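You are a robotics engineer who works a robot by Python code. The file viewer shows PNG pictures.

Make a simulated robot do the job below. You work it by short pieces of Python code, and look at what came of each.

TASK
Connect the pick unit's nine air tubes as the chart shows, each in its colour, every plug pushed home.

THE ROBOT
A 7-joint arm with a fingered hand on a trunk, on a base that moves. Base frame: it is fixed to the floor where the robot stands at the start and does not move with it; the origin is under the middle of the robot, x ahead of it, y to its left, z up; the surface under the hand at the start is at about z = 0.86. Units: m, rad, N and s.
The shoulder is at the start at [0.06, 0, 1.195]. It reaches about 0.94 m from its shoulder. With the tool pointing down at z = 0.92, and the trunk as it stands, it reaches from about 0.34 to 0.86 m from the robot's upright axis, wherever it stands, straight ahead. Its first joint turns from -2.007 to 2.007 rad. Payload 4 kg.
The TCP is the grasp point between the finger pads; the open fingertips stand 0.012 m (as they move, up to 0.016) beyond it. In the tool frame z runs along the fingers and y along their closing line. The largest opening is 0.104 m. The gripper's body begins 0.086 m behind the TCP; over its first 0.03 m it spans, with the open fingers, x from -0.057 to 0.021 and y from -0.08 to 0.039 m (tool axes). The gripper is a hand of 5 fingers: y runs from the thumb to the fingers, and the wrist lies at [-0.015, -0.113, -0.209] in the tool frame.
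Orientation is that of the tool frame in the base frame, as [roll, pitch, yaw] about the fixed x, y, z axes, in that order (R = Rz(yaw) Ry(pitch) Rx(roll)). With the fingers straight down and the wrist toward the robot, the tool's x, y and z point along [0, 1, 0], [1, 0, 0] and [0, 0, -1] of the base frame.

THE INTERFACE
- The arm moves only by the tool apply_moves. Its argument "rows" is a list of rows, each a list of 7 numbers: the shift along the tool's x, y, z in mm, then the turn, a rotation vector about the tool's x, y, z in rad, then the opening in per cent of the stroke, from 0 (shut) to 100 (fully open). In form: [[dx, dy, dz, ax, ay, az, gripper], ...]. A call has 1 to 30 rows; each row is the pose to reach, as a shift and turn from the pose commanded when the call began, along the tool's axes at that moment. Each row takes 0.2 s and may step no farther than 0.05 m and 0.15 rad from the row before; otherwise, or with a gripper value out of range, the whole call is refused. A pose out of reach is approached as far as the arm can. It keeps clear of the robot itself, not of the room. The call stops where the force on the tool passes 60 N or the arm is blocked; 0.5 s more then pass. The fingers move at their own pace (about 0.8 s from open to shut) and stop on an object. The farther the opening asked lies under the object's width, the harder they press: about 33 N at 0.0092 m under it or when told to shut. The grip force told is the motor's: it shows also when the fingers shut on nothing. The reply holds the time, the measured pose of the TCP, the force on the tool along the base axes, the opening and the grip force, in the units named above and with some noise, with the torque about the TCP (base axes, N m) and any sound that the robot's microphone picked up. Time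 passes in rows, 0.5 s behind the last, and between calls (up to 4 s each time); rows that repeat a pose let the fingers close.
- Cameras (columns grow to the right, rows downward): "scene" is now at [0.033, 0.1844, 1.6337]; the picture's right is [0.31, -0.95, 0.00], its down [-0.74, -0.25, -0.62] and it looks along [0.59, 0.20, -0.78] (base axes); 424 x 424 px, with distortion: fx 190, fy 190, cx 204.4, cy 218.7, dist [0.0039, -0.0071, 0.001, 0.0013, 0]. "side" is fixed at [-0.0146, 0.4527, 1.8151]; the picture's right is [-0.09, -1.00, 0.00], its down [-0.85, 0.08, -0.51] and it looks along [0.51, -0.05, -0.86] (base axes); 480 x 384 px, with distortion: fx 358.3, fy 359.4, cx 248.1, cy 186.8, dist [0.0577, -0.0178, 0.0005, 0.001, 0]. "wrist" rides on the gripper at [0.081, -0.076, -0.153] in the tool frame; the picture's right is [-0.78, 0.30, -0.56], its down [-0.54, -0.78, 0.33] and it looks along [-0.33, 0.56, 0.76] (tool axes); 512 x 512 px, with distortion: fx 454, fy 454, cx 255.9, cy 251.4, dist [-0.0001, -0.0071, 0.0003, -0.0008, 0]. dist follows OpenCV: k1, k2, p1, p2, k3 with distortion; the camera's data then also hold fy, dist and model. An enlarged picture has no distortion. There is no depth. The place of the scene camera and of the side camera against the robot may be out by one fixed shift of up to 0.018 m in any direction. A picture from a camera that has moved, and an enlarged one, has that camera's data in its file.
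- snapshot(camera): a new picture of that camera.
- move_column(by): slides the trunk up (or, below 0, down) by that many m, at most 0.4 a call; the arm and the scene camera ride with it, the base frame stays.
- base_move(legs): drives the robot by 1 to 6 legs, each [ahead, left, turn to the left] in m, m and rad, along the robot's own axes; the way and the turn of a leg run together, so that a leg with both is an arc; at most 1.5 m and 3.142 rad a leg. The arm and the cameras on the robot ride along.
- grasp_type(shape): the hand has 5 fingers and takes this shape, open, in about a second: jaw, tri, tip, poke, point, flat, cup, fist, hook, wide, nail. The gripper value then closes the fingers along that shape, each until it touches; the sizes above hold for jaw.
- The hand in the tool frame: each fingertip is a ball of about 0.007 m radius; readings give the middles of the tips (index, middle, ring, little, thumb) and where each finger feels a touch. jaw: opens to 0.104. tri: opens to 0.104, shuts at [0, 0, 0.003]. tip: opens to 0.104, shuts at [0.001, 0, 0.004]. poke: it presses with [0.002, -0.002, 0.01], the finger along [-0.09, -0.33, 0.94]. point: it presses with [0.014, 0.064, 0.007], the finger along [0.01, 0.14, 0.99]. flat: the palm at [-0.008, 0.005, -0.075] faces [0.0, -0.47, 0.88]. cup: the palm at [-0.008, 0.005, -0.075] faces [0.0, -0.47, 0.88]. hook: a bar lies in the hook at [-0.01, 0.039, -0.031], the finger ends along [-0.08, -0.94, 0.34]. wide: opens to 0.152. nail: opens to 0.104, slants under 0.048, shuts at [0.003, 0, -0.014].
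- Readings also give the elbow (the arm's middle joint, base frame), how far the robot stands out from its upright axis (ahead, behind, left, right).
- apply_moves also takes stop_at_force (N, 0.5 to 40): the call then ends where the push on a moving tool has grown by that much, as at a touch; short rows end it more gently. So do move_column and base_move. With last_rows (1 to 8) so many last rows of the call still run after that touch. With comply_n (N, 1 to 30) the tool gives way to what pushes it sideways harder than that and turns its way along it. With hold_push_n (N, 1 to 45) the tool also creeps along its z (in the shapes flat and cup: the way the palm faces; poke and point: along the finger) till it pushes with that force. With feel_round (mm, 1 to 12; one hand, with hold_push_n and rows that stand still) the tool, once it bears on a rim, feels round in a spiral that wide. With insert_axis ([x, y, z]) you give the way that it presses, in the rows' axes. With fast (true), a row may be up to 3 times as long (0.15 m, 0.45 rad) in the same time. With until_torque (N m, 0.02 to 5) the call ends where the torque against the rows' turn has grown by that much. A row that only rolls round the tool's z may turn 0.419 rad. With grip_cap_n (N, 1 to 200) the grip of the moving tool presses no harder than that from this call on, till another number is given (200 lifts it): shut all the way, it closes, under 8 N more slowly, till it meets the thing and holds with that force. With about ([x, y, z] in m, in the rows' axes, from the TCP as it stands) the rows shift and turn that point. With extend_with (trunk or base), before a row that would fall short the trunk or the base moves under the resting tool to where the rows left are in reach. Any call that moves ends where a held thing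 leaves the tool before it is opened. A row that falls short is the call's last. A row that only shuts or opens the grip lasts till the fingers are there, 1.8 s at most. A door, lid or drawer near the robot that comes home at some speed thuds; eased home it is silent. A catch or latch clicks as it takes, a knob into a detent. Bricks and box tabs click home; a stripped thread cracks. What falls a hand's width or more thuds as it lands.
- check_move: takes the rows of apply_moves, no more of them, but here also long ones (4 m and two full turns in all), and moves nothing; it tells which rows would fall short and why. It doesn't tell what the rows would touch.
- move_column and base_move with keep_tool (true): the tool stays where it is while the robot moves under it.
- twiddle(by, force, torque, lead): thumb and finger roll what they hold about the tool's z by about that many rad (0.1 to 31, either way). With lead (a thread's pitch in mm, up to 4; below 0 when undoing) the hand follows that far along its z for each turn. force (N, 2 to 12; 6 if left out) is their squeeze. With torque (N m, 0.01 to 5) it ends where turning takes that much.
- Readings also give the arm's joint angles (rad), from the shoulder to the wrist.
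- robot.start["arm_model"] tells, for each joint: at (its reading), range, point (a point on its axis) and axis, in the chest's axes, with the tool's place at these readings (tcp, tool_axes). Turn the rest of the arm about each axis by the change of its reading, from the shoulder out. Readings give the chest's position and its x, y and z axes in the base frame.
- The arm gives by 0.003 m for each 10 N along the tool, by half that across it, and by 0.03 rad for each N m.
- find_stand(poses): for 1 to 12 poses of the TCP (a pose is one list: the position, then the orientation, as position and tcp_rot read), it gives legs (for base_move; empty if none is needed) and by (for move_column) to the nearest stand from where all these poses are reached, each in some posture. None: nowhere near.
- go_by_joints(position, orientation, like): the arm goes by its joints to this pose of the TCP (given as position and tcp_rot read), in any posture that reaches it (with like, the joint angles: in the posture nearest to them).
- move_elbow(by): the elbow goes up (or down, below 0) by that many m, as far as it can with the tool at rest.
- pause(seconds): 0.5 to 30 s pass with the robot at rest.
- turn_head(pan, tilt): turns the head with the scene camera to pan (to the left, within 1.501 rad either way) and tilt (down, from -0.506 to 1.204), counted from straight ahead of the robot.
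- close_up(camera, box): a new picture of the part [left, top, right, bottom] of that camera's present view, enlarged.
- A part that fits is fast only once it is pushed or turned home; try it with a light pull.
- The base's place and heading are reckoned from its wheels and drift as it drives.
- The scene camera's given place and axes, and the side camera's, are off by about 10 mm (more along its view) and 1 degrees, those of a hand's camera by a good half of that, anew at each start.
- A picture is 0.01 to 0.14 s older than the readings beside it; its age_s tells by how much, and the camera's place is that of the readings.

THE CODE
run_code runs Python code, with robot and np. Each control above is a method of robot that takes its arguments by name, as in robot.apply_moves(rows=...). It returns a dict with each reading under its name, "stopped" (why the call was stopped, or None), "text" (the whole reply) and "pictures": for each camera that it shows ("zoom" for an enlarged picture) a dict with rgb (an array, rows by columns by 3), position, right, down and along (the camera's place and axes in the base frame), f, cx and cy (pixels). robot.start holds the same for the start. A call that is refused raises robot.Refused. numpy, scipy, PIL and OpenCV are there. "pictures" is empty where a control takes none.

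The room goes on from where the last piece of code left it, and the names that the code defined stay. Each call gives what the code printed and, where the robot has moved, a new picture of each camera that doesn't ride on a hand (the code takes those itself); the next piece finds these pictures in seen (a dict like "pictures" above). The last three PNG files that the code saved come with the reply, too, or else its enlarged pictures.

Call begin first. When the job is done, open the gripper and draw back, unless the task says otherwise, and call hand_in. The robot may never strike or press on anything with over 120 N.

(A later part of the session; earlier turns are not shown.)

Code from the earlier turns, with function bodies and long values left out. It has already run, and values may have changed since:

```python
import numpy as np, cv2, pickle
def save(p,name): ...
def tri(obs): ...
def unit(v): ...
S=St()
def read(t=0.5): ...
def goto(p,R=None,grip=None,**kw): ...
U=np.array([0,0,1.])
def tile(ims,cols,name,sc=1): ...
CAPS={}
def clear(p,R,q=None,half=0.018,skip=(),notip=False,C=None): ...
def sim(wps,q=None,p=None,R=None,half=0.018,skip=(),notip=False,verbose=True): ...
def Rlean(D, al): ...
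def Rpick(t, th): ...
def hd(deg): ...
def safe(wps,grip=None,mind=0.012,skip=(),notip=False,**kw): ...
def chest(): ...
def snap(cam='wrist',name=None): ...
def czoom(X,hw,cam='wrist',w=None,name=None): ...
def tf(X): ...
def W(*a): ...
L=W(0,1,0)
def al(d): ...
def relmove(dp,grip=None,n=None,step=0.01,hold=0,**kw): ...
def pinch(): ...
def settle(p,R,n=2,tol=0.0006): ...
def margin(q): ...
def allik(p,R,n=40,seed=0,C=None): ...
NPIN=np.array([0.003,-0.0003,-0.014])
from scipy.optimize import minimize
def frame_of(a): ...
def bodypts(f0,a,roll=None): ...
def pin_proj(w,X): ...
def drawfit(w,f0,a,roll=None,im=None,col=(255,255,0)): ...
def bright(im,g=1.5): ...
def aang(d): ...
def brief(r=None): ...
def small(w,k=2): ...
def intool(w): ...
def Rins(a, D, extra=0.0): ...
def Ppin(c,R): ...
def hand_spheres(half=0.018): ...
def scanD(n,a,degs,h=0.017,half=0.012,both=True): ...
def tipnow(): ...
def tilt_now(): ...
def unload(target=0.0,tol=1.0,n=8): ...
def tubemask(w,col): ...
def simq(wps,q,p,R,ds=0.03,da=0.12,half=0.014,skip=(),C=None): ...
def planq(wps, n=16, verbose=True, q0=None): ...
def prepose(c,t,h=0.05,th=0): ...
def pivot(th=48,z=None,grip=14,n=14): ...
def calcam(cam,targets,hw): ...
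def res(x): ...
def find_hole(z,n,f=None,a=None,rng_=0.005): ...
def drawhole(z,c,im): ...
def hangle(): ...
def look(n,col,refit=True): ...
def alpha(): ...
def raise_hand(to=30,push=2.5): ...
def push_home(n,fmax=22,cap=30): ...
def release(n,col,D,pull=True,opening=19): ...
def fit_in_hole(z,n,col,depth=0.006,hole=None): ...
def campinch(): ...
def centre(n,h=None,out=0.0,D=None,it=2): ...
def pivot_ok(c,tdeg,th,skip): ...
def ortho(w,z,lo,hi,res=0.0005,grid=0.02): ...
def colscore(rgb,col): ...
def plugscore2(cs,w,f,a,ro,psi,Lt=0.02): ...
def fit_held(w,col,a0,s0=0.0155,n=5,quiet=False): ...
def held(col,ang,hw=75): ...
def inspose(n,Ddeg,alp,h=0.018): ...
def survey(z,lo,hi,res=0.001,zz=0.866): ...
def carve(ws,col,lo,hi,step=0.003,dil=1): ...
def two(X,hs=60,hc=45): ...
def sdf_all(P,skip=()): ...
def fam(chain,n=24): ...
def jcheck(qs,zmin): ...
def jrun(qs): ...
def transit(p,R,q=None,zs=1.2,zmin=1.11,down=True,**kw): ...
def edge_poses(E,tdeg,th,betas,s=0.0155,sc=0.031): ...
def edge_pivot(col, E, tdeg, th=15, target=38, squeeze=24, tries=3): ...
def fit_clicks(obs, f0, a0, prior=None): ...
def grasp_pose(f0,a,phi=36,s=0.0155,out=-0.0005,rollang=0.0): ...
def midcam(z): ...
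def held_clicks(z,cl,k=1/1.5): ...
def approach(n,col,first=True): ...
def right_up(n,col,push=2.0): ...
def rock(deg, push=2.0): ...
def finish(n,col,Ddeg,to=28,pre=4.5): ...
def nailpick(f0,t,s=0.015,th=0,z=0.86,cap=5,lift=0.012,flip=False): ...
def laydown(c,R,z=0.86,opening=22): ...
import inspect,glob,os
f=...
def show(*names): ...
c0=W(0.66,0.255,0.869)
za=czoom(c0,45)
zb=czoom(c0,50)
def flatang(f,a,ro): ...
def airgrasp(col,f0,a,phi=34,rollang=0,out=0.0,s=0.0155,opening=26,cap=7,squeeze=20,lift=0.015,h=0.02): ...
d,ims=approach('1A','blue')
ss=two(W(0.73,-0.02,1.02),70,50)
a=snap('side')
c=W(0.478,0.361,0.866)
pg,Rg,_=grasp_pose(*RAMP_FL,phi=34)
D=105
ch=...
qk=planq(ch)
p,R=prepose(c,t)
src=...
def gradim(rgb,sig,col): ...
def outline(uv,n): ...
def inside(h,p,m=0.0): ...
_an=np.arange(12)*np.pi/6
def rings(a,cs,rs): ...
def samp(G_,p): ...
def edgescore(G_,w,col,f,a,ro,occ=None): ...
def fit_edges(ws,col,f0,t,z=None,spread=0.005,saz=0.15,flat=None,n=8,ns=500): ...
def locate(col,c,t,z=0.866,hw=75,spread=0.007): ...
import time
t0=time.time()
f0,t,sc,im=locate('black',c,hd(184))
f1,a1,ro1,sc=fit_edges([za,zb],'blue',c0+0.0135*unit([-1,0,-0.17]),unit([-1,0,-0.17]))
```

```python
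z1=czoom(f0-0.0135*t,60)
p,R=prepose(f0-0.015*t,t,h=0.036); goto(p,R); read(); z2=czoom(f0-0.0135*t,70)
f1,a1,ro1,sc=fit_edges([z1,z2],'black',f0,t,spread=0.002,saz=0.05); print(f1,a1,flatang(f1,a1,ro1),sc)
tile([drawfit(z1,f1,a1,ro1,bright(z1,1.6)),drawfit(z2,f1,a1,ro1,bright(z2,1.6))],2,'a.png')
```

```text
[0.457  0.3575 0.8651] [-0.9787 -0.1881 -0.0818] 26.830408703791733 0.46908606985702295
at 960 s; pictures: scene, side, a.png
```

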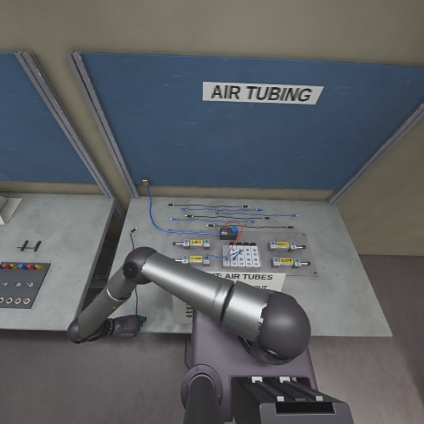

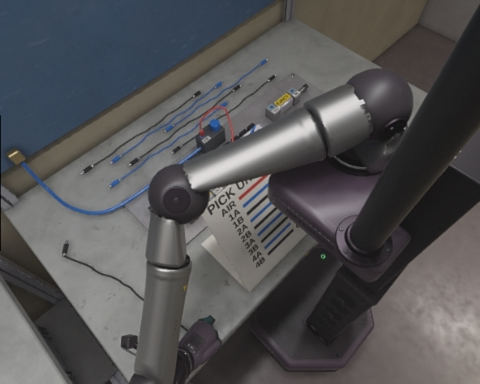

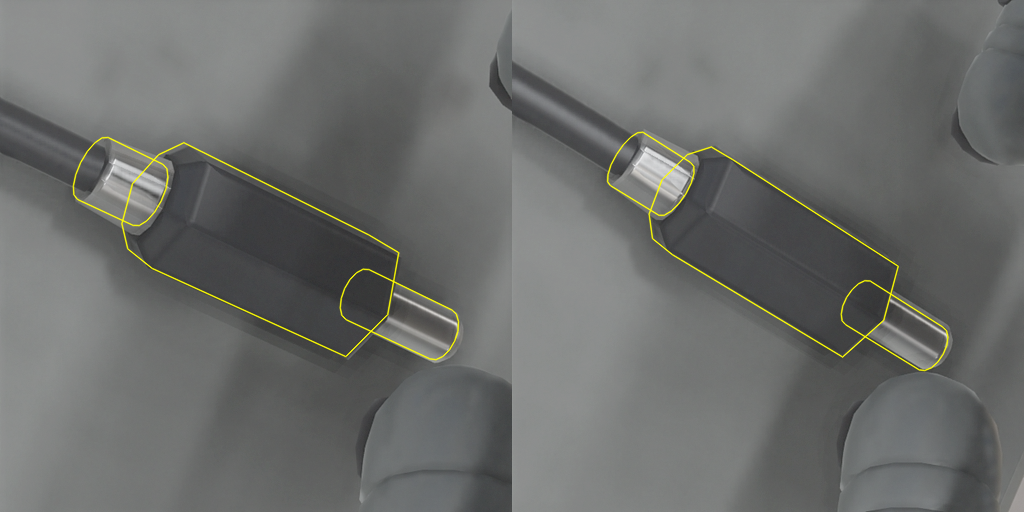

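```python
KLn=(f1.copy(),unit(a1*[1,1,0]))
s=czoom(W(0.8,0.42,0.866),70,'side'); o=ortho(s,0.866,(0.80,0.36),(0.98,0.54),res=0.0004,grid=0.02); save(o,'a.png')
for cc,td in (((0.91,0.458),-40),((0.91,0.458),140),((0.83,0.44),10),((0.78,0.43),10)):
    R=Rpick(hd(td),0); p=Ppin(W(cc[0],cc[1],0.868),R); qs=allik(p,R,16); print(cc,td,[(np.round(q,2).tolist(),round(margin(q),2)) for q in sorted(qs,key=margin)[-2:]])
print(chest()[0])
```

```text
(0.91, 0.458) -40 [([-0.88, 1.85, -0.38, 0.4, 0.83, 0.3, -0.49], 0.37), ([-0.95, 1.89, -0.71, 0.4, 1.28, 0.36, -0.6], 0.37)]
(0.91, 0.458) 140 []
(0.83, 0.44) 10 [([-0.86, 1.82, -0.43, 0.49, -1.71, -0.79, 1.39], 0.46), ([-0.79, 1.8, -0.16, 0.5, -2.02, -0.72, 1.42], 0.46)]
(0.78, 0.43) 10 [([-0.82, 1.66, -0.05, 0.83, -1.9, -0.58, 1.17], 0.79), ([-0.9, 1.68, -0.24, 0.83, -1.68, -0.67, 1.14], 0.79)]
[ 0.366  -0.0775  1.3742]
at 960 s; pictures: a.png
```

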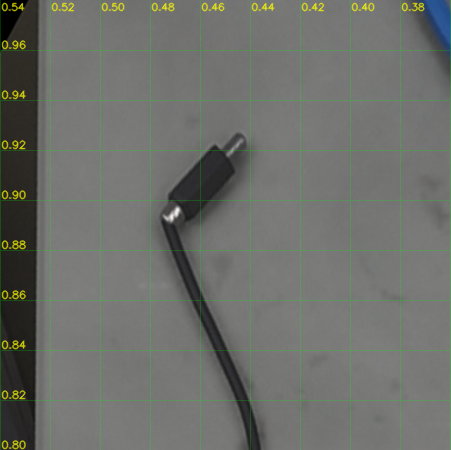

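```python
f0,t=KLn
nailpick(f0,t,s=0.0145)
R=Rpick(hd(192),al(-4)); E=W(0.6762,0.252,0.872)
def ramp_pose(E,tdeg,th=-4,sE=0.031,front=0.0155,out=0.005):
    R=Rpick(hd(tdeg),al(th)); fe=NPIN+np.array([sE-front,0,out]); return E-R@fe,R
p,R=ramp_pose(E,192)
safe([(S.p+0.02*U,S.R),(p+0.035*U,R)],mind=0.002,ds=0.02,stop_at_force=3); brief()
z=czoom(pinch(),75); z['tips']=S.tips.copy()
tile([bright(z,1.6),snap('wrist')],2,'a.png')
```

```text
STOPPED stopped in row 9: touch
t 967.9 p [0.4671 0.3583 0.8528] F [-0.2 -0.4  2.4] w 0.0094 gf 5.0 tips [3.9, 10.0, -13.6, 2.8, -14.1, -15.4] i[4, 6, -12] t[3, -8, -12]
t 968.8 p [0.4677 0.3588 0.8644] F [-0.2  1.   0.7] w 0.0088 gf 5.1 tips [3.9, 10.0, -13.6, 2.8, -14.1, -15.4] i[4, 5, -13] t[3, -8, -12]
t 979.0 p [0.658  0.2473 0.8944] F [ 0.5 -0.2  0.5] w 0.0058 gf 4.7 tips [4.1, 9.8, -12.9, 2.8, -14.1, -15.4] i[1, 3, -9] t[4, -8, -9]
at 979 s; pictures: scene, side, a.png
```

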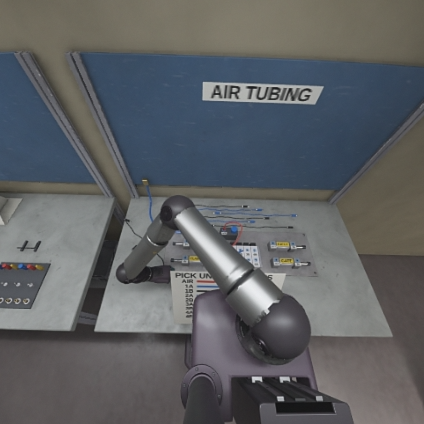

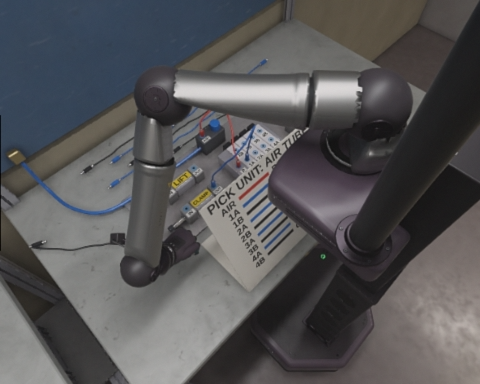

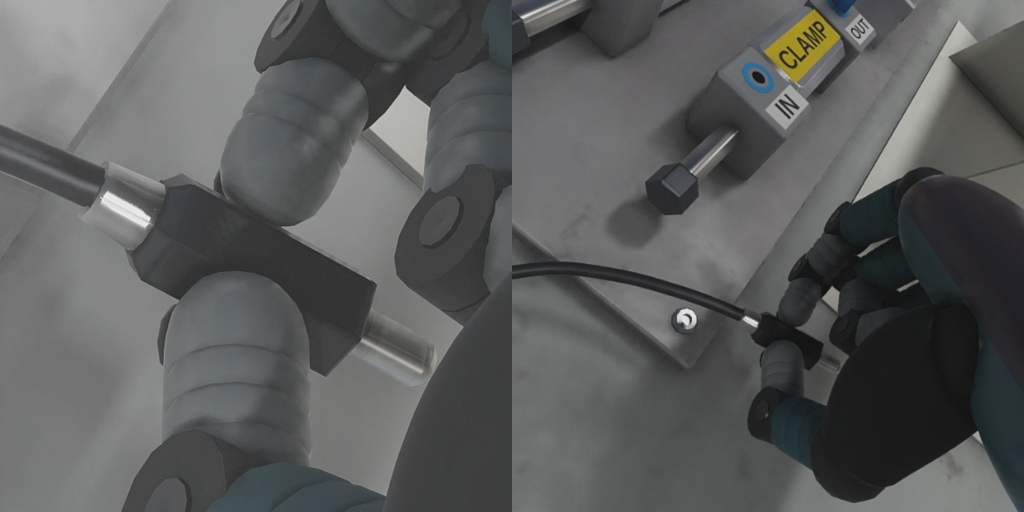

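```python
src='''
def thumbocc(wt,tips):
    H,Wd=wt['rgb'].shape[:2]; th=tips[4]; sc=wt['f']/np.linalg.norm(th-wt['position']); base=th+np.array([0.0,-0.02,-0.004])
    u0,u1=[tuple(np.round(u).astype(int)) for u in pin_proj(wt,np.array([th,base]))]
    occ=np.zeros((H,Wd),np.uint8); cv2.line(occ,u0,u1,1,int(2*0.0082*sc)); return cv2.GaussianBlur(occ.astype(np.float32),(0,0),5)
def fit_held_e(w,col,ang,out=0.0,front=0.0155,roll=0,wide=1.0,n=8):
    tips=w.get('tips',S.tips); c0=np.array([0.003,-0.002,-0.0143]); wt=intool(w); occ=thumbocc(wt,np.array([c0]*4+[[0.003,-0.0128,-0.015]]))
    def un(x):
        ph=al(ang)+x[0]*0.05; ya=x[1]*0.05; a=np.array([-np.cos(ph)*np.cos(ya),np.sin(ya),np.sin(ph)*np.cos(ya)])
        nrm=np.array([np.sin(ph),0,np.cos(ph)]); c=c0+nrm*(out+x[2]*0.001)+np.array([0,x[3]*0.001,0])
        b,cc=frame_of(a); yv=unit(np.array([0,1,0.])-a*a[1])
        return c+a*(front+x[4]*0.001),a,np.arctan2(yv@cc,yv@b)+np.pi/6+al(roll)+x[5]*0.1
    rng=np.random.default_rng(0); st=[rng.normal(0,1,6)*[2*wide,0.7,1.5*wide,0.5,1.5*wide,2]*(i>0) for i in range(500)]
    for sig,keep,h in ((6,n,1.2),(3,4,0.7),(1.4,2,0.3)):
        G_=gradim(wt['rgb'],sig,col)
        def cost(x): return -edgescore(G_,wt,col,*un(x),occ=occ)+0.012*x[3]**2+0.002*x[1]**2+0.0006*(x[2]**2+x[4]**2+x[0]**2)/wide**2
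        st=sorted(st,key=cost)[:keep]
        if sig==3: st=[np.r_[x[:5],x[5]+d] for x in st[:2] for d in (0,-2.6,2.6,5.2)]
        rs=sorted((minimize(cost,x,method='Nelder-Mead',options=dict(initial_simplex=np.vstack([x,x+np.eye(6)*h]),xatol=0.03,fatol=5e-4,maxfev=400)) for x in st),key=lambda r:r.fun); st=[r.x for r in rs]
    x=st[0]; f,a,ro=un(x)
    print('held: angle %.1f yaw %.1f out %.1f y %.1f front %.1f roll %.0f score %.2f tip'%(ang+np.degrees(x[0]*0.05),np.degrees(x[1]*0.05),out*1000+x[2],x[3],front*1000+x[4],(roll+np.degrees(x[5]*0.1)+30)%60-30,-rs[0].fun),np.round((f+0.012*a)*1000,1))
    return f,a,ro,drawfit(wt,f,a,ro,bright(w,1.6 if col=='black' else 1.3))
def helde(col,ang,out=0.0,roll=0,**kw):
    z=czoom(pinch()-0.002*(S.R@aang(ang)),75); z['tips']=S.tips.copy(); S.hf,S.ha,S.hr,im=fit_held_e(z,col,ang,out=out,roll=roll,**kw); S.hz=z
    return im
def ramp_pose(E,tdeg,th=-4,sE=0.031):
    R=Rpick(hd(tdeg),al(th)); return E-R@(S.hf-sE*S.ha),R
'''
open('lib32.py','w').write(src); exec(src)
im=helde('black',0,out=0.004,roll=30)
s=czoom(W(0.85,0.42,0.866),80,'side'); o=ortho(s,0.866,(0.74,0.30),(1.02,0.56),res=0.00055,grid=0.02); tile([im,o],2,'a.png')
```

```text
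held: angle -6.8 yaw 0.1 out 7.7 y 0.4 front 16.1 roll -30 score 0.50 tip [-25.8  -1.6 -10. ]
at 979 s; pictures: a.png
```

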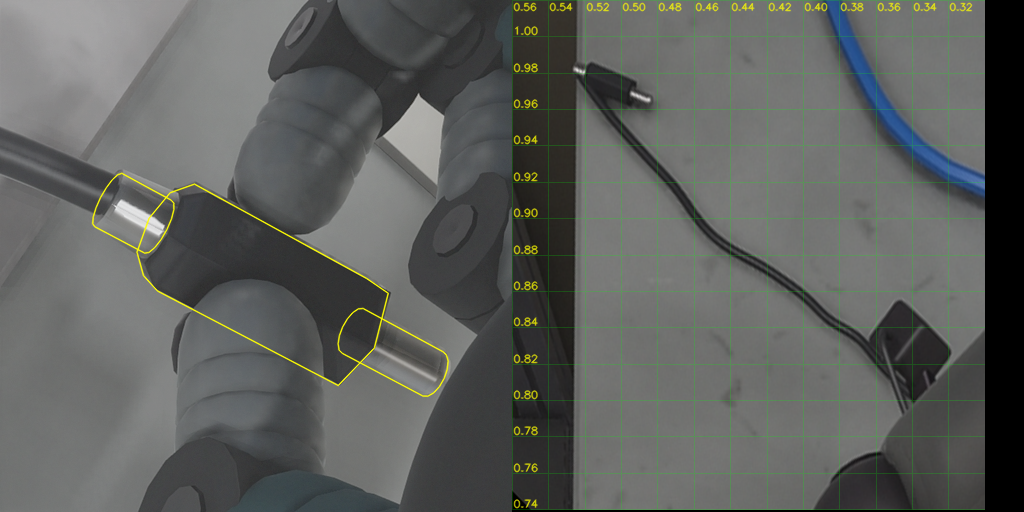

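```python
src='''
def lay_ramp(E,tdeg,th=-4,sE=0.032,opening=24):
    p,R=ramp_pose(E,tdeg,th,sE); fe=S.hf-sE*S.ha
    safe([(p+0.02*U,R)],mind=0.0,ds=0.015,stop_at_force=3); goto(p+0.007*U,R,ds=0.005); settle(p+0.007*U,R)
    w=snap('wrist'); e=((w['tp']+w['tR']@fe+S.p+S.R@fe)/2-E)*[1,1,0]; relmove(-e,n=1)
    relmove(-0.012*U,step=0.001,stop_at_force=1.5); brief(); print('ferrule at',S.p+S.R@fe)
    f=S.p+S.R@S.hf; a=S.R@S.ha
    relmove(0.001*U,grip=opening,n=1,hold=2); return f,a
def see_ramp(col,f,a,phi=34,h=0.032):
    c=f-0.0135*a; t=unit(a*[1,1,0]); a0=unit(t-0.2*U)
    relmove(0.022*U+0.008*t,step=0.006); read(); z1=czoom(c,65)
    pg,Rg,nr=grasp_pose(c+0.0135*a0,a0,phi=phi); safe([(pg-h*nr+0.004*t,Rg)],mind=0.0,ds=0.015); read(); z2=czoom(c,65)
    f1,a1,ro1,sc=fit_edges([z1,z2],col,c+0.0135*a0,a0,spread=0.004,saz=0.2,ns=900); fl=flatang(f1,a1,ro1)
    print('ramp f',f1,'az %.1f el %.1f mid z %.4f flat %.0f score %.2f'%(np.degrees(np.arctan2(a1[1],a1[0])),np.degrees(np.arcsin(a1[2])),(f1-0.0155*a1)[2],fl,sc))
    k=1.6 if col=='black' else 1.3
    return f1,a1,fl,[drawfit(z,f1,a1,ro1,bright(z,k)) for z in (z1,z2)]
'''
open('lib33.py','w').write(src); exec(src)
f,a=lay_ramp(W(0.6762,0.244,0.872),205,th=-12)
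f1,a1,fl,ims=see_ramp('black',f,a)
tile(ims+[snap('wrist')],3,'a.png')
```

```text
Traceback (most recent call last):
  File "code148", line 19, in <module>
    f,a=lay_ramp(W(0.6762,0.244,0.872),205,th=-12)
        ~~~~~~~~^^^^^^^^^^^^^^^^^^^^^^^^^^^^^^^^^^
RuntimeError: unsafe: err 0.0000 [(-0.0164, 'chart', 'palm'), (0.0229, 'plate', 'tip'), (0.029, 'CLAMP_IN', 'idx'), (0.0299, 'table', 'tip')] q [-0.7584  1.5613  0.5811  1.5278  1.6266 -1.2566  0.3177]
at 979 s; pictures: none, as the robot has not moved
```

```python
for td in (192,198,205):
  for th in (-4,0,5):
    for Lq in (0.248,0.256):
        p,R=ramp_pose(W(0.6762,Lq,0.872),td,th,0.032); print(td,th,Lq,[c for c in clear(p,R,None,0.018) if c[1]=='chart'])
for td in (195,205,215):
    a_=unit(hd(td)-0.2*U); pg,Rg,_=grasp_pose(W(0.6762,0.256,0.872)+0.032*a_,a_,phi=34); print(td,clear(pg,Rg,None,0.018)[:4])
```

```text
192 -4 0.248 [(0.0047, 'chart', 'palm')]
192 -4 0.256 [(0.0127, 'chart', 'palm')]
192 0 0.248 [(0.0058, 'chart', 'palm')]
192 0 0.256 [(0.0138, 'chart', 'palm')]
192 5 0.248 [(0.0073, 'chart', 'palm')]
192 5 0.256 [(0.0153, 'chart', 'palm')]
198 -4 0.248 [(-0.0016, 'chart', 'palm')]
198 -4 0.256 [(0.0064, 'chart', 'palm')]
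198 0 0.248 [(0.0001, 'chart', 'palm')]
198 0 0.256 [(0.0081, 'chart', 'palm')]
198 5 0.248 [(0.0023, 'chart', 'palm')]
198 5 0.256 [(0.0103, 'chart', 'palm')]
205 -4 0.248 [(-0.0083, 'chart', 'palm')]
205 -4 0.256 [(-0.0003, 'chart', 'palm')]
205 0 0.248 [(-0.006, 'chart', 'palm')]
205 0 0.256 [(0.002, 'chart', 'palm')]
205 5 0.248 [(-0.0026, 'chart', 'palm')]
205 5 0.256 [(0.0053, 'chart', 'palm')]
195 [(-0.0015, 'plate', 'idx'), (-0.0002, 'table', 'tip'), (0.0168, 'rodC', 'idx'), (0.0212, 'chart', 'knuckle')]
205 [(-0.0021, 'plate', 'idx'), (-0.0002, 'table', 'tip'), (0.0122, 'rodC', 'idx'), (0.0152, 'chart', 'knuckle')]
215 [(-0.0063, 'plate', 'tip'), (-0.0002, 'table', 'tip'), (0.0085, 'rodC', 'idx'), (0.0126, 'chart', 'knuckle')]
at 979 s; pictures: none, as the robot has not moved
```

```python
f,a=lay_ramp(W(0.6762,0.255,0.872),195,th=-4)
f1,a1,fl,ims=see_ramp('black',f,a)
tile(ims+[snap('wrist')],3,'a.png')
```

```text
STOPPED stopped in row 10: touch
t 985.4 p [0.6616 0.2483 0.8659] F [ 0.4  0.6 -0.6] w 0.0059 gf 4.6 tips [3.9, 8.8, -14.7, 2.8, -14.1, -15.4] i[1, 3, -9] t[3, -8, -11]
ferrule at [0.6782 0.2544 0.8718]
ramp f [0.6482 0.2397 0.8646] az -136.8 el -25.3 mid z 0.8713 flat -16 score 0.24
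at 990 s; pictures: scene, side, a.png
```

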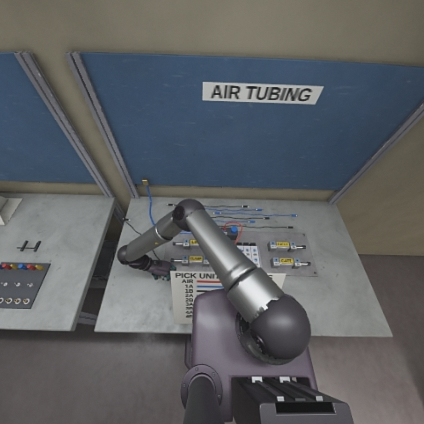

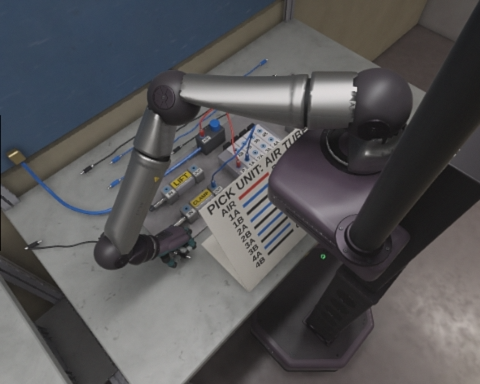

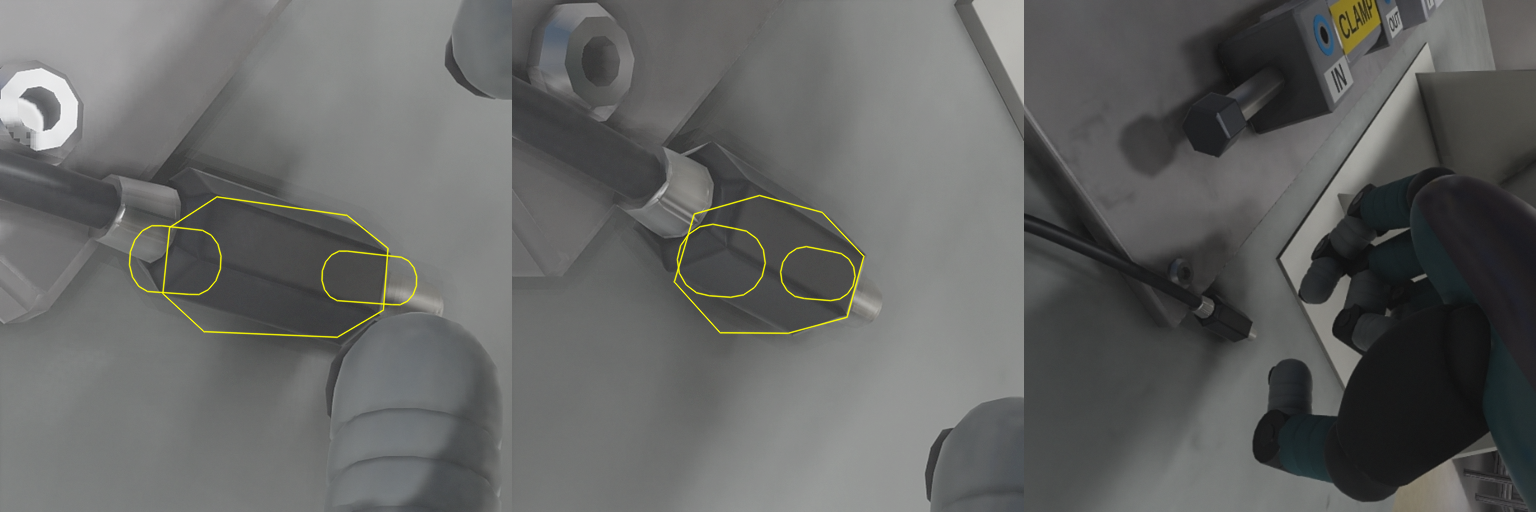

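```python
src='''
def gradim(rgb,sig,col):
    im=np.log(rgb.astype(np.float32)+6); im=cv2.GaussianBlur(im,(0,0),sig)
    v=im.mean(2); c=im[...,2]-im[...,0]
    k=sig*2.5/8
    gx,gy=cv2.Sobel(v,cv2.CV_32F,1,0)*k,cv2.Sobel(v,cv2.CV_32F,0,1)*k
    if col=='black': return np.stack([gx,gy,v,v],-1)
    return np.stack([gx,gy,cv2.Sobel(c,cv2.CV_32F,1,0)*k,cv2.Sobel(c,cv2.CV_32F,0,1)*k],-1)
def edgescore(G_,w,col,f,a,ro,occ=None):
    B=pin_proj(w,bodypts(f,a,ro)); pb,nb,hb=outline(B,64)
    ps,ns,hs=outline(pin_proj(w,rings(a,[f,f+0.0118*a],[0.0029,0.0029])),28)
    pf,nf,hf=outline(pin_proj(w,rings(a,[f-0.0275*a,f-0.034*a],[0.0043,0.0037])),28)
    away=(f-w['position'])@a>0
    mb=~inside(hf,pb,1.0) if away else ~inside(hs,pb,1.0); ms=~inside(hb,ps,1.5) if away else np.ones(28,bool); mf=np.ones(28,bool) if away else ~inside(hb,pf,1.5)
    P_=np.vstack([pb,ps,pf]); N=np.vstack([nb,ns,nf]); g=samp(G_,P_); gv=(g[:,:2]*N).sum(1)
    tv=np.abs(g[:,0]*N[:,1]-g[:,1]*N[:,0])
    s=np.tanh((np.abs(gv)-0.7*tv)/0.15)*0.8; ex=0
    m=np.r_[mb,ms,mf].astype(float)
    if occ is not None: m*=1-samp(occ,P_)
    if col=='black':
        s[:64]=np.tanh((0.35*np.abs(gv[:64])+0.65*gv[:64]-0.7*tv[:64])/0.12)
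        cb=hb.mean(0); Q=np.vstack([cb+(pb-cb)*0.8,ps-ns*5,pf-nf*7]); v=samp(G_,Q)[:,2]
        vb=np.percentile(v[:64][m[:64]>0.5],60) if (m[:64]>0.5).sum()>5 else 0
        ex=(np.tanh((v[64:]-vb-0.12)/0.3)*m[64:]).sum()*0.5-(np.clip(v[:64]-vb-0.25,0,0.5)*m[:64]).sum()
    else: s[:64]=np.tanh(-(g[:64,2:]*nb).sum(1)/0.3)*1.0+0.3*s[:64]
    return ((s*m).sum()+ex)/90
def fit_edges(ws,col,f0,t,z=None,spread=0.005,saz=0.15,sel=0.075,sz=0.0015,n=8,ns=500):
    ws=ws if isinstance(ws,list) else [ws]; free=z is None
    az0=np.arctan2(t[1],t[0]); el0=np.arcsin(t[2]) if free else 0; c0=f0-0.0135*t
    def un(x):
        az=az0+x[2]*0.05; el=el0+(x[5]*0.05 if free else 0); a=np.array([np.cos(az)*np.cos(el),np.sin(az)*np.cos(el),np.sin(el)])
        c=np.array([c0[0]+x[0]*0.001,c0[1]+x[1]*0.001,(c0[2]+x[4]*0.001) if free else z])
        b,cc=frame_of(a); y=unit(np.cross(U,a)); return c+0.0135*a,a,np.arctan2(y@cc,y@b)+(x[3]*0.2 if free else 0)
    N=6 if free else 3; rng=np.random.default_rng(0); sc=np.array([spread*1000,spread*1000,saz/0.05,1.5,sz*600,sel*12])
    st=[(rng.normal(0,1,6)*sc)[:N]*(i>0) for i in range(ns)]
    for sig,keep,h in ((6,n,1.5),(3,3,0.7),(1.3,2,0.3)):
        Gs=[gradim(w['rgb'],sig,col) for w in ws]
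        def cost(x):
            f,a,ro=un(x); return -np.mean([edgescore(G_,w,col,f,a,ro) for G_,w in zip(Gs,ws)])+(0.015*((x[4]*0.001/sz)**2+(x[5]*0.05/sel)**2) if free else 0)
        st=sorted(st,key=cost)[:keep]
        if free and sig==3: st=[np.r_[x[:3],x[3]+d,x[4:]] for x in st[:2] for d in (0,1.3,2.6,3.9)]
        rs=sorted((minimize(cost,x,method='Nelder-Mead',options=dict(initial_simplex=np.vstack([x,x+np.eye(N)*h]),xatol=0.03,fatol=5e-4,maxfev=400)) for x in st),key=lambda r:r.fun); st=[r.x for r in rs]
    f,a,ro=un(st[0]); return f,a,ro,-rs[0].fun
def stretch(z,col):
    if col!='black': return bright(z,1.3)
    v=z['rgb'].astype(np.float32); lo,hi=np.percentile(v,1),np.percentile(v,97); return (np.clip((v-lo*0.75)/(hi-lo*0.75),0,1)**0.7*235).astype(np.uint8)
def fit_ramp(zs,col,c,t,zt=0.86):
    a0=unit(t-0.2*U); c=W(c[0],c[1],zt+0.009)
    f1,a1,ro1,sc=fit_edges(zs,col,c+0.0135*a0,a0,spread=0.004,saz=0.2,ns=900); fl=flatang(f1,a1,ro1)
    print('ramp f',f1,'az %.1f el %.1f mid z %.4f flat %.0f score %.2f'%(np.degrees(np.arctan2(a1[1],a1[0])),np.degrees(np.arcsin(a1[2])),(f1-0.0155*a1)[2],fl,sc))
    return f1,a1,fl,[drawfit(z,f1,a1,ro1,stretch(z,col)) for z in zs]
def see_ramp(col,f,a,phi=34,h=0.036):
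    c=f-0.0135*a; t=unit(a*[1,1,0]); a0=unit(t-0.2*U); c[2]=0.869
    relmove(0.028*U+0.012*t,step=0.007); read(); z1=czoom(c,65)
    pg,Rg,nr=grasp_pose(c+0.0135*a0,a0,phi=phi); safe([(pg-h*nr+0.004*t,Rg)],mind=0.0,ds=0.015); read(); z2=czoom(c,65)
    S.zs=[z1,z2]; return fit_ramp(S.zs,col,c,t)
'''
open('lib34.py','w').write(src); exec(src)
c=f-0.0135*a; c[2]=0.869; t=hd(200)
z2=czoom(c,65)
R=Rpick(hd(185),al(-2)); safe([(Ppin(c+0.045*U+0.012*t+0.004*L,R),R)],mind=0.004); read(); z1=czoom(c,60)
S.zs=[z1,z2]; f1,a1,fl,ims=fit_ramp(S.zs,'black',c,t); tile(ims,2,'a.png')
```

```text
ramp f [0.648  0.2395 0.8656] az -150.7 el -9.0 mid z 0.8680 flat -19 score 0.57
at 992 s; pictures: scene, side, a.png
```

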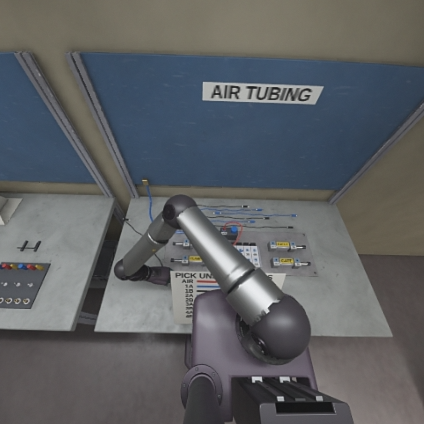

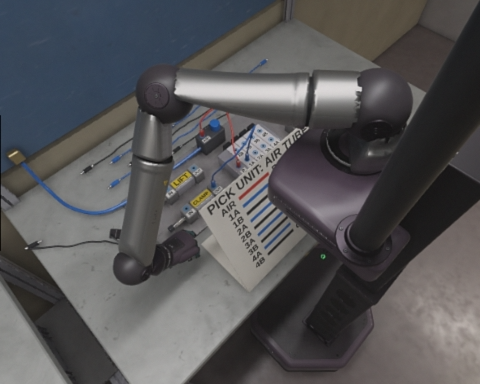

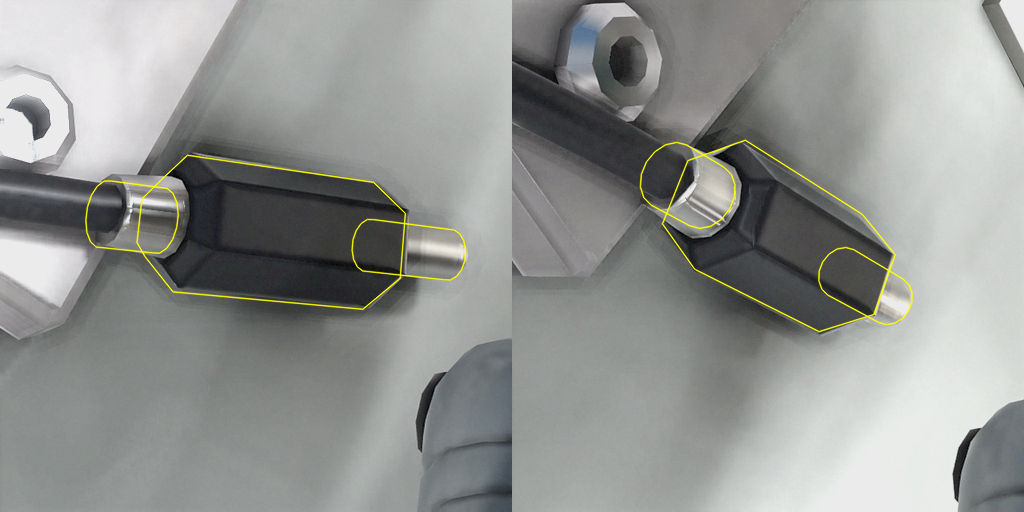

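```python
src='''
def airgrasp(col,f0,a,phi=34,rollang=0,out=0.0,s=0.015,opening=23,cap=7,squeeze=20,lift=0.015,h=0.02,mind=0.0):
    pg,Rg,nr=grasp_pose(f0,a,phi=phi,s=s,out=out,rollang=rollang)
    safe([(pg-h*nr,Rg)],grip=opening,mind=mind,ds=0.02); settle(pg-h*nr,Rg)
    goto(pg-0.006*nr,Rg,ds=0.005); settle(pg-0.006*nr,Rg)
    w=snap('wrist'); cp=np.array([0.003,-0.001,-0.0145]); e=((w['tp']+w['tR']@cp)+(S.p+S.R@cp))/2-(pg+Rg@cp)
    el=e-nr*(e@nr)
    if np.linalg.norm(el)>0.0004: relmove(-el,n=1)
    relmove(-nr*(e@nr),step=0.001,stop_at_force=2.0); print('left over %.1f mm'%((pg-S.p)@nr*1000))
    z=czoom(f0-s*a,75); i1=drawfit(z,f0,a,None,stretch(z,col))
    relmove(0*U,grip=0,n=1,hold=6,grip_cap_n=cap); brief()
    if S.w<0.003: return [i1,czoom(f0-s*a,75)['rgb']]
    relmove(lift*U,step=0.005); relmove(0*U,n=1,hold=3,grip_cap_n=squeeze); brief()
    return [i1,helde(col,phi)]
def helde(col,ang,out=0.0,roll=0,**kw):
    z=czoom(pinch()-0.002*(S.R@aang(ang)),75); z['tips']=S.tips.copy(); S.hf,S.ha,S.hr,im=fit_held_e(z,col,ang,out=out,roll=roll,**kw); S.hz=z
    return drawfit(intool(z),S.hf,S.ha,S.hr,stretch(z,col))
'''
open('lib35.py','w').write(src); exec(src)
pg,Rg,nr=grasp_pose(f1,a1,phi=33,s=0.015,out=0.0,rollang=-3); print(clear(pg,Rg,None,0.018)[:4])
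ims=airgrasp('black',f1,a1,phi=33,rollang=-3,opening=21); tile(ims,2,'a.png')
```

```text
[(-0.0042, 'plate', 'idx'), (-0.001, 'table', 'tip'), (0.0085, 'rodC', 'idx'), (0.011, 'chart', 'knuckle')]
STOPPED stopped in row 3: touch
left over 9.5 mm
t 1001.2 p [0.6521 0.2407 0.8654] F [-0.1 -0.7  5.8] w 0.0065 gf 7.2 tips [4.1, 9.8, -13.5, 3.1, -12.5, -15.3] i[3, 4, -7] t[6, -8, -7]
STOPPED stopped in row 3: the held thing left the tool
t 1004.1 p [0.6531 0.2381 0.8764] F [-0.2  0.1  0. ] w 0.0 gf 19.9 tips [4.0, 3.1, -13.3, 1.8, -7.0, -14.5] 
held: angle 25.7 yaw -3.9 out 3.0 y 0.2 front 13.8 roll 17 score 0.28 tip [-18.9  -3.6  -0.4]
at 1004 s; pictures: scene, side, a.png
```

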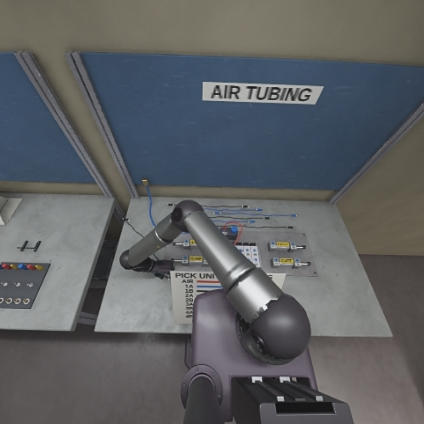

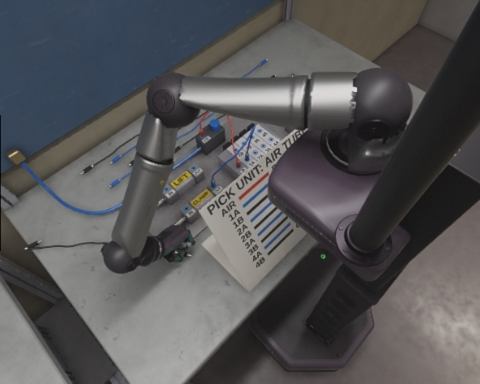

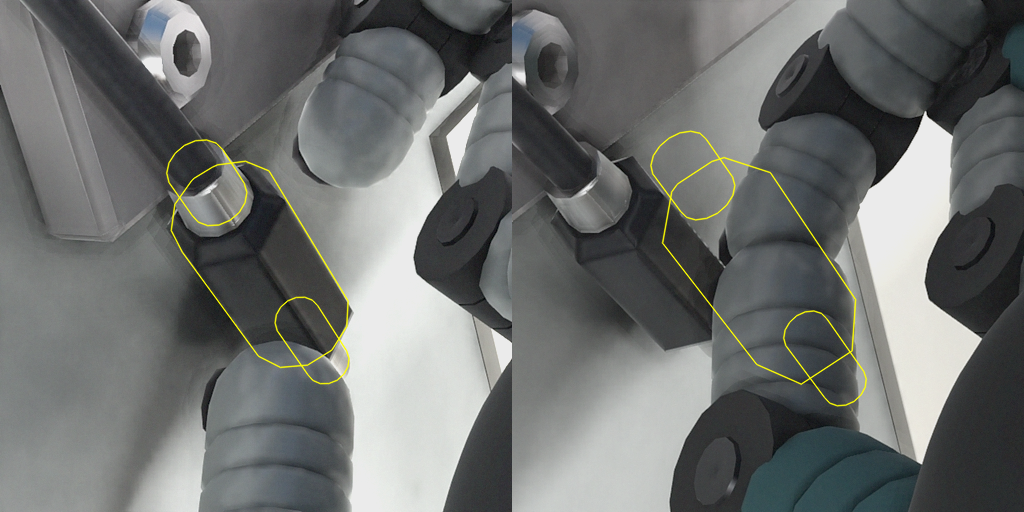

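```python
relmove(0.015*U,grip=24,step=0.008)
c=f1-0.012*a1; t=hd(191)
R=Rpick(t,al(6)); print(clear(Ppin(W(c[0],c[1],0.868),R),R,None,0.018)[:4])
safe([(Ppin(W(c[0],c[1],0.868)+0.035*U+0.01*t,R),R)],mind=0.002); read()
z=czoom(c,65); f2,a2,fl,ims=fit_ramp([z],'black',f1-0.0135*a1,unit(a1*[1,1,0]))
c=f2-0.012*a2
nailpick(c+0.012*t,t,s=0.012,th=6,cap=6)
ims.append(stretch(czoom(pinch(),75),'black')); tile(ims,2,'a.png')
```

```text
[(-0.0, 'table', 'tip'), (0.0033, 'plate', 'idx'), (0.0097, 'chart', 'palm'), (0.0356, 'rodC', 'idx')]
ramp f [0.6464 0.24   0.8672] az -150.4 el -8.0 mid z 0.8694 flat 15 score 0.55
STOPPED stopped in row 9: touch
t 1015.4 p [0.6532 0.2437 0.8533] F [ 0.3 -0.3  3.3] w 0.0082 gf 5.7 tips [4.3, 9.1, -14.2, 2.9, -12.5, -15.4] i[4, 9, -12] t[4, -8, -15]
t 1016.3 p [0.6532 0.2447 0.8657] F [ 0.1  0.2 -0.1] w 0.0077 gf 6.1 tips [3.2, 10.1, -13.2, 2.1, -13.0, -15.6] i[4, 5, -14] t[4, -8, -15]
at 1017 s; pictures: scene, side, a.png
```

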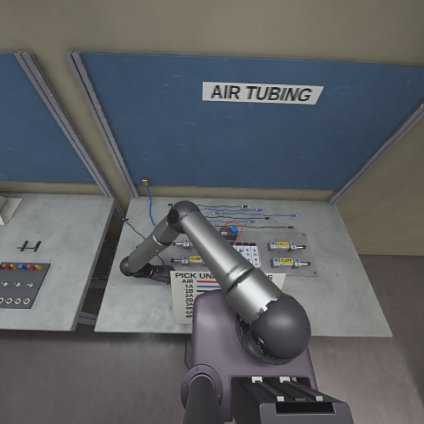

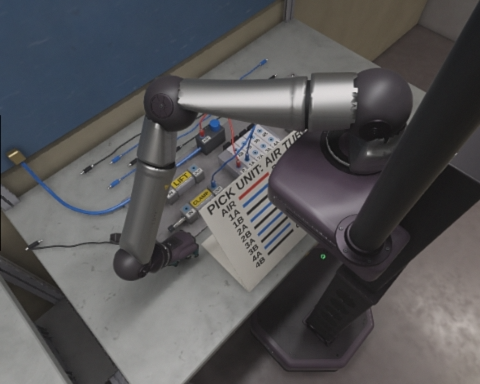

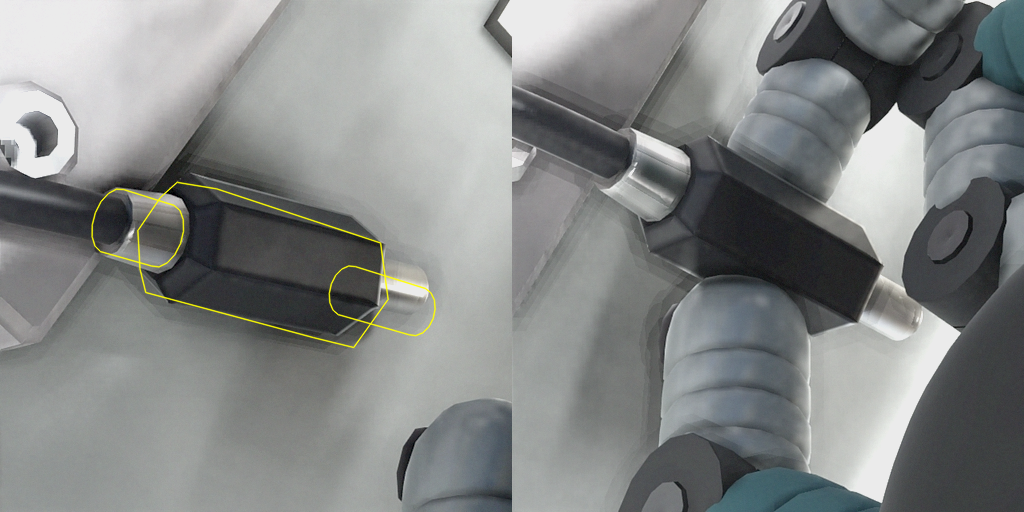

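```python
i0=helde('black',5,out=-0.001,front=0.013)
pivot(th=24,grip=20,n=10)
relmove(0.02*U,step=0.005); brief()
i1=helde('black',33,out=-0.001,front=0.013); tile([i0,i1],2,'a.png')
```

```text
held: angle 8.1 yaw 7.6 out -2.8 y 0.9 front 10.1 roll -11 score 0.67 tip [-19.1   1.8 -14. ]
STOPPED stopped in row 14: touch
t 1023.5 p [0.6473 0.2433 0.8579] F [ 0.4 -0.1  2.3] w 0.0067 gf 19.8 tips [4.9, 7.8, -14.9, 1.6, -11.7, -16.1] i[3, 4, -14] t[3, -8, -16]
t 1024.7 p [0.6489 0.2431 0.8774] F [ 1.1 -0.  -0.9] w 0.0066 gf 20.0 tips [4.2, 8.8, -13.8, 1.6, -11.7, -16.1] i[3, 4, -15] t[3, -7, -16]
held: angle 25.2 yaw 7.0 out -2.7 y 1.4 front 11.3 roll -6 score 0.61 tip [-19.1   2.3  -6.9]
at 1025 s; pictures: scene, side, a.png
```

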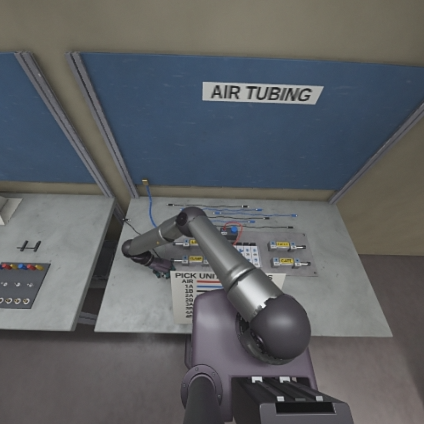

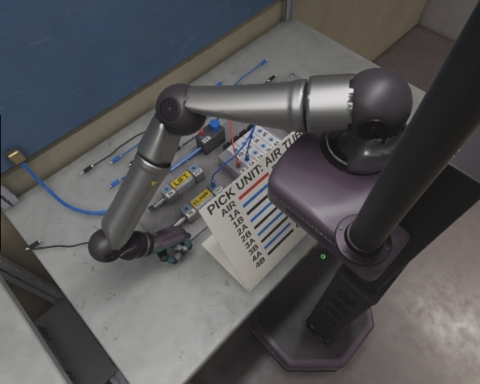

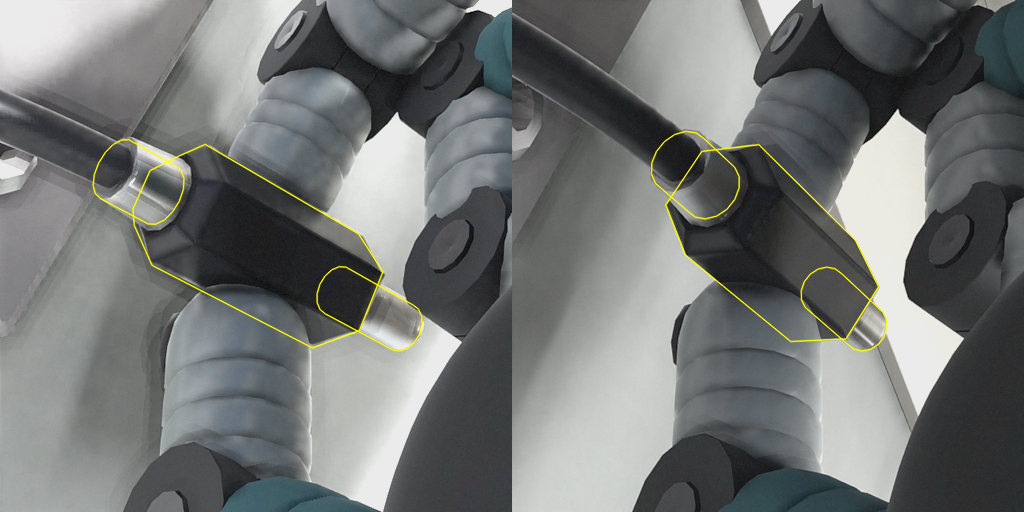

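```python
relmove(0*U,n=1,hold=2,grip_cap_n=6); relmove(-0.008*U,step=0.004)
pivot(th=11,grip=20,n=6)
relmove(0.02*U,step=0.005); brief()
i1=helde('black',33,out=-0.002,front=0.012); tile([i1,snap('wrist')],2,'a.png')
for D in (105,120):
    pe,Re=inspose('CLAMP_IN',D,47,0.0); print(D,clear(pe-0.005*U,Re,None,0.011)[:4])
    sim([(W(0.64,0.28,0.96),Rpick(hd(185),al(20))),(W(0.68,0.26,0.99),Rpick(hd(150),0)),(W(0.73,0.19,0.99),Rlean(hd(D),al(35))),inspose('CLAMP_IN',D,47,0.02)],half=0.011)
```

```text
STOPPED stopped in row 13: touch
t 1033.1 p [0.6448 0.2422 0.8601] F [-0.5 -0.2  2. ] w 0.0002 gf 16.7 tips [4.8, 3.1, -14.0, 1.9, -6.2, -16.1] 
t 1034.5 p [0.6467 0.2414 0.879 ] F [-0.3 -0.4 -1. ] w 0.0002 gf 15.4 tips [4.8, 3.1, -14.0, 2.3, -6.3, -15.2] m[-7, 7, -30]
held: angle 27.5 yaw -1.0 out -0.2 y 0.1 front 9.0 roll 9 score 0.12 tip [-15.7  -2.3  -4.7]
105 [(0.0033, 'CLAMP_IN', 'knuckle'), (0.0055, 'rodC', 'knuckle'), (0.0077, 'CLAMP', 'tip'), (0.0265, 'LIFT_IN', 'thumb')]
sim err 0.0000 margin 0.27 q [-0.56  1.69  0.56  0.89  2.41 -1.73  1.18] [(0.0113, 'carriage', 'upper'), (0.0248, 'CLAMP_IN', 'knuckle'), (0.0276, 'chart', 'knuckle'), (0.0305, 'rodC', 'knuckle')]
120 [(0.0006, 'CLAMP_IN', 'knuckle'), (0.0077, 'CLAMP', 'tip'), (0.0092, 'rodC', 'knuckle'), (0.0284, 'LIFT_IN', 'thumb')]
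sim err 0.0000 margin 0.27 q [-0.62  1.65  0.53  1.01  2.28 -1.68  1.1 ] [(0.0113, 'carriage', 'upper'), (0.0239, 'CLAMP_IN', 'knuckle'), (0.0276, 'chart', 'knuckle'), (0.0297, 'CLAMP', 'knuckle')]
at 1035 s; pictures: scene, side, a.png
```

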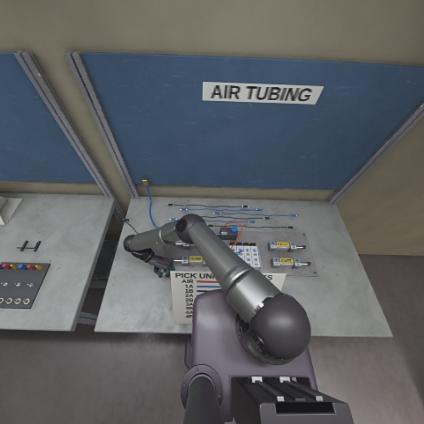

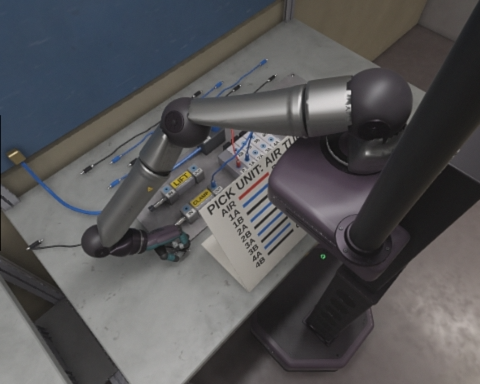

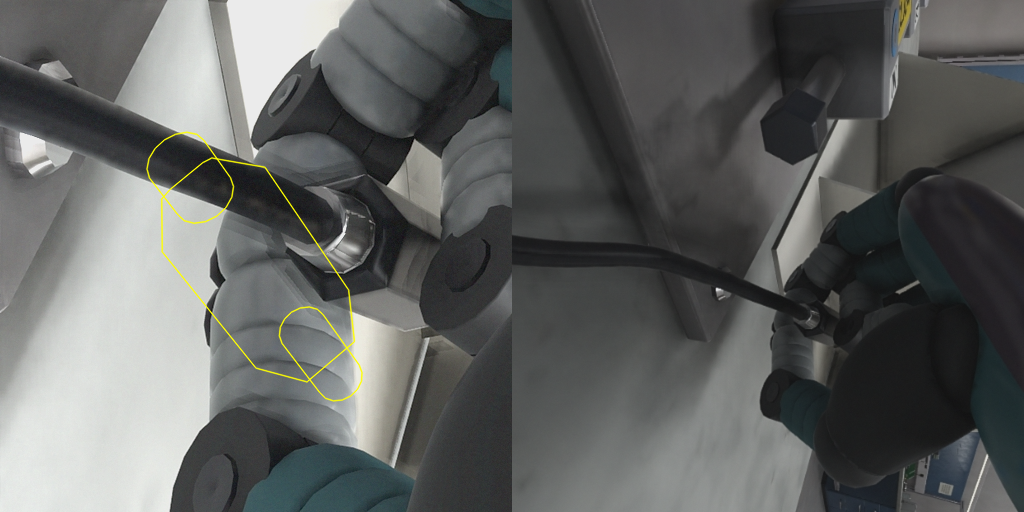

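```python
R=Rpick(hd(191),al(20)); c=pinch()
safe([(Ppin(W(c[0],c[1]+0.004,0.878),R),R)],mind=0.0,ds=0.006,stop_at_force=3)
relmove(0*U,grip=34,n=1,hold=3); brief()
z1=czoom(pinch(),90)
relmove(0.03*U,step=0.006); read()
z2=czoom(W(0.655,0.24,0.868),80)
tile([stretch(z1,'black'),stretch(z2,'black'),snap('wrist')],3,'a.png')
```

```text
t 1037.4 p [0.6495 0.2506 0.867 ] F [-0. -0.  0.] w 0.0357 gf 0.0 tips [2.2, 25.5, -14.2, 2.3, -24.8, -15.1]
at 1039 s; pictures: scene, side, a.png
```

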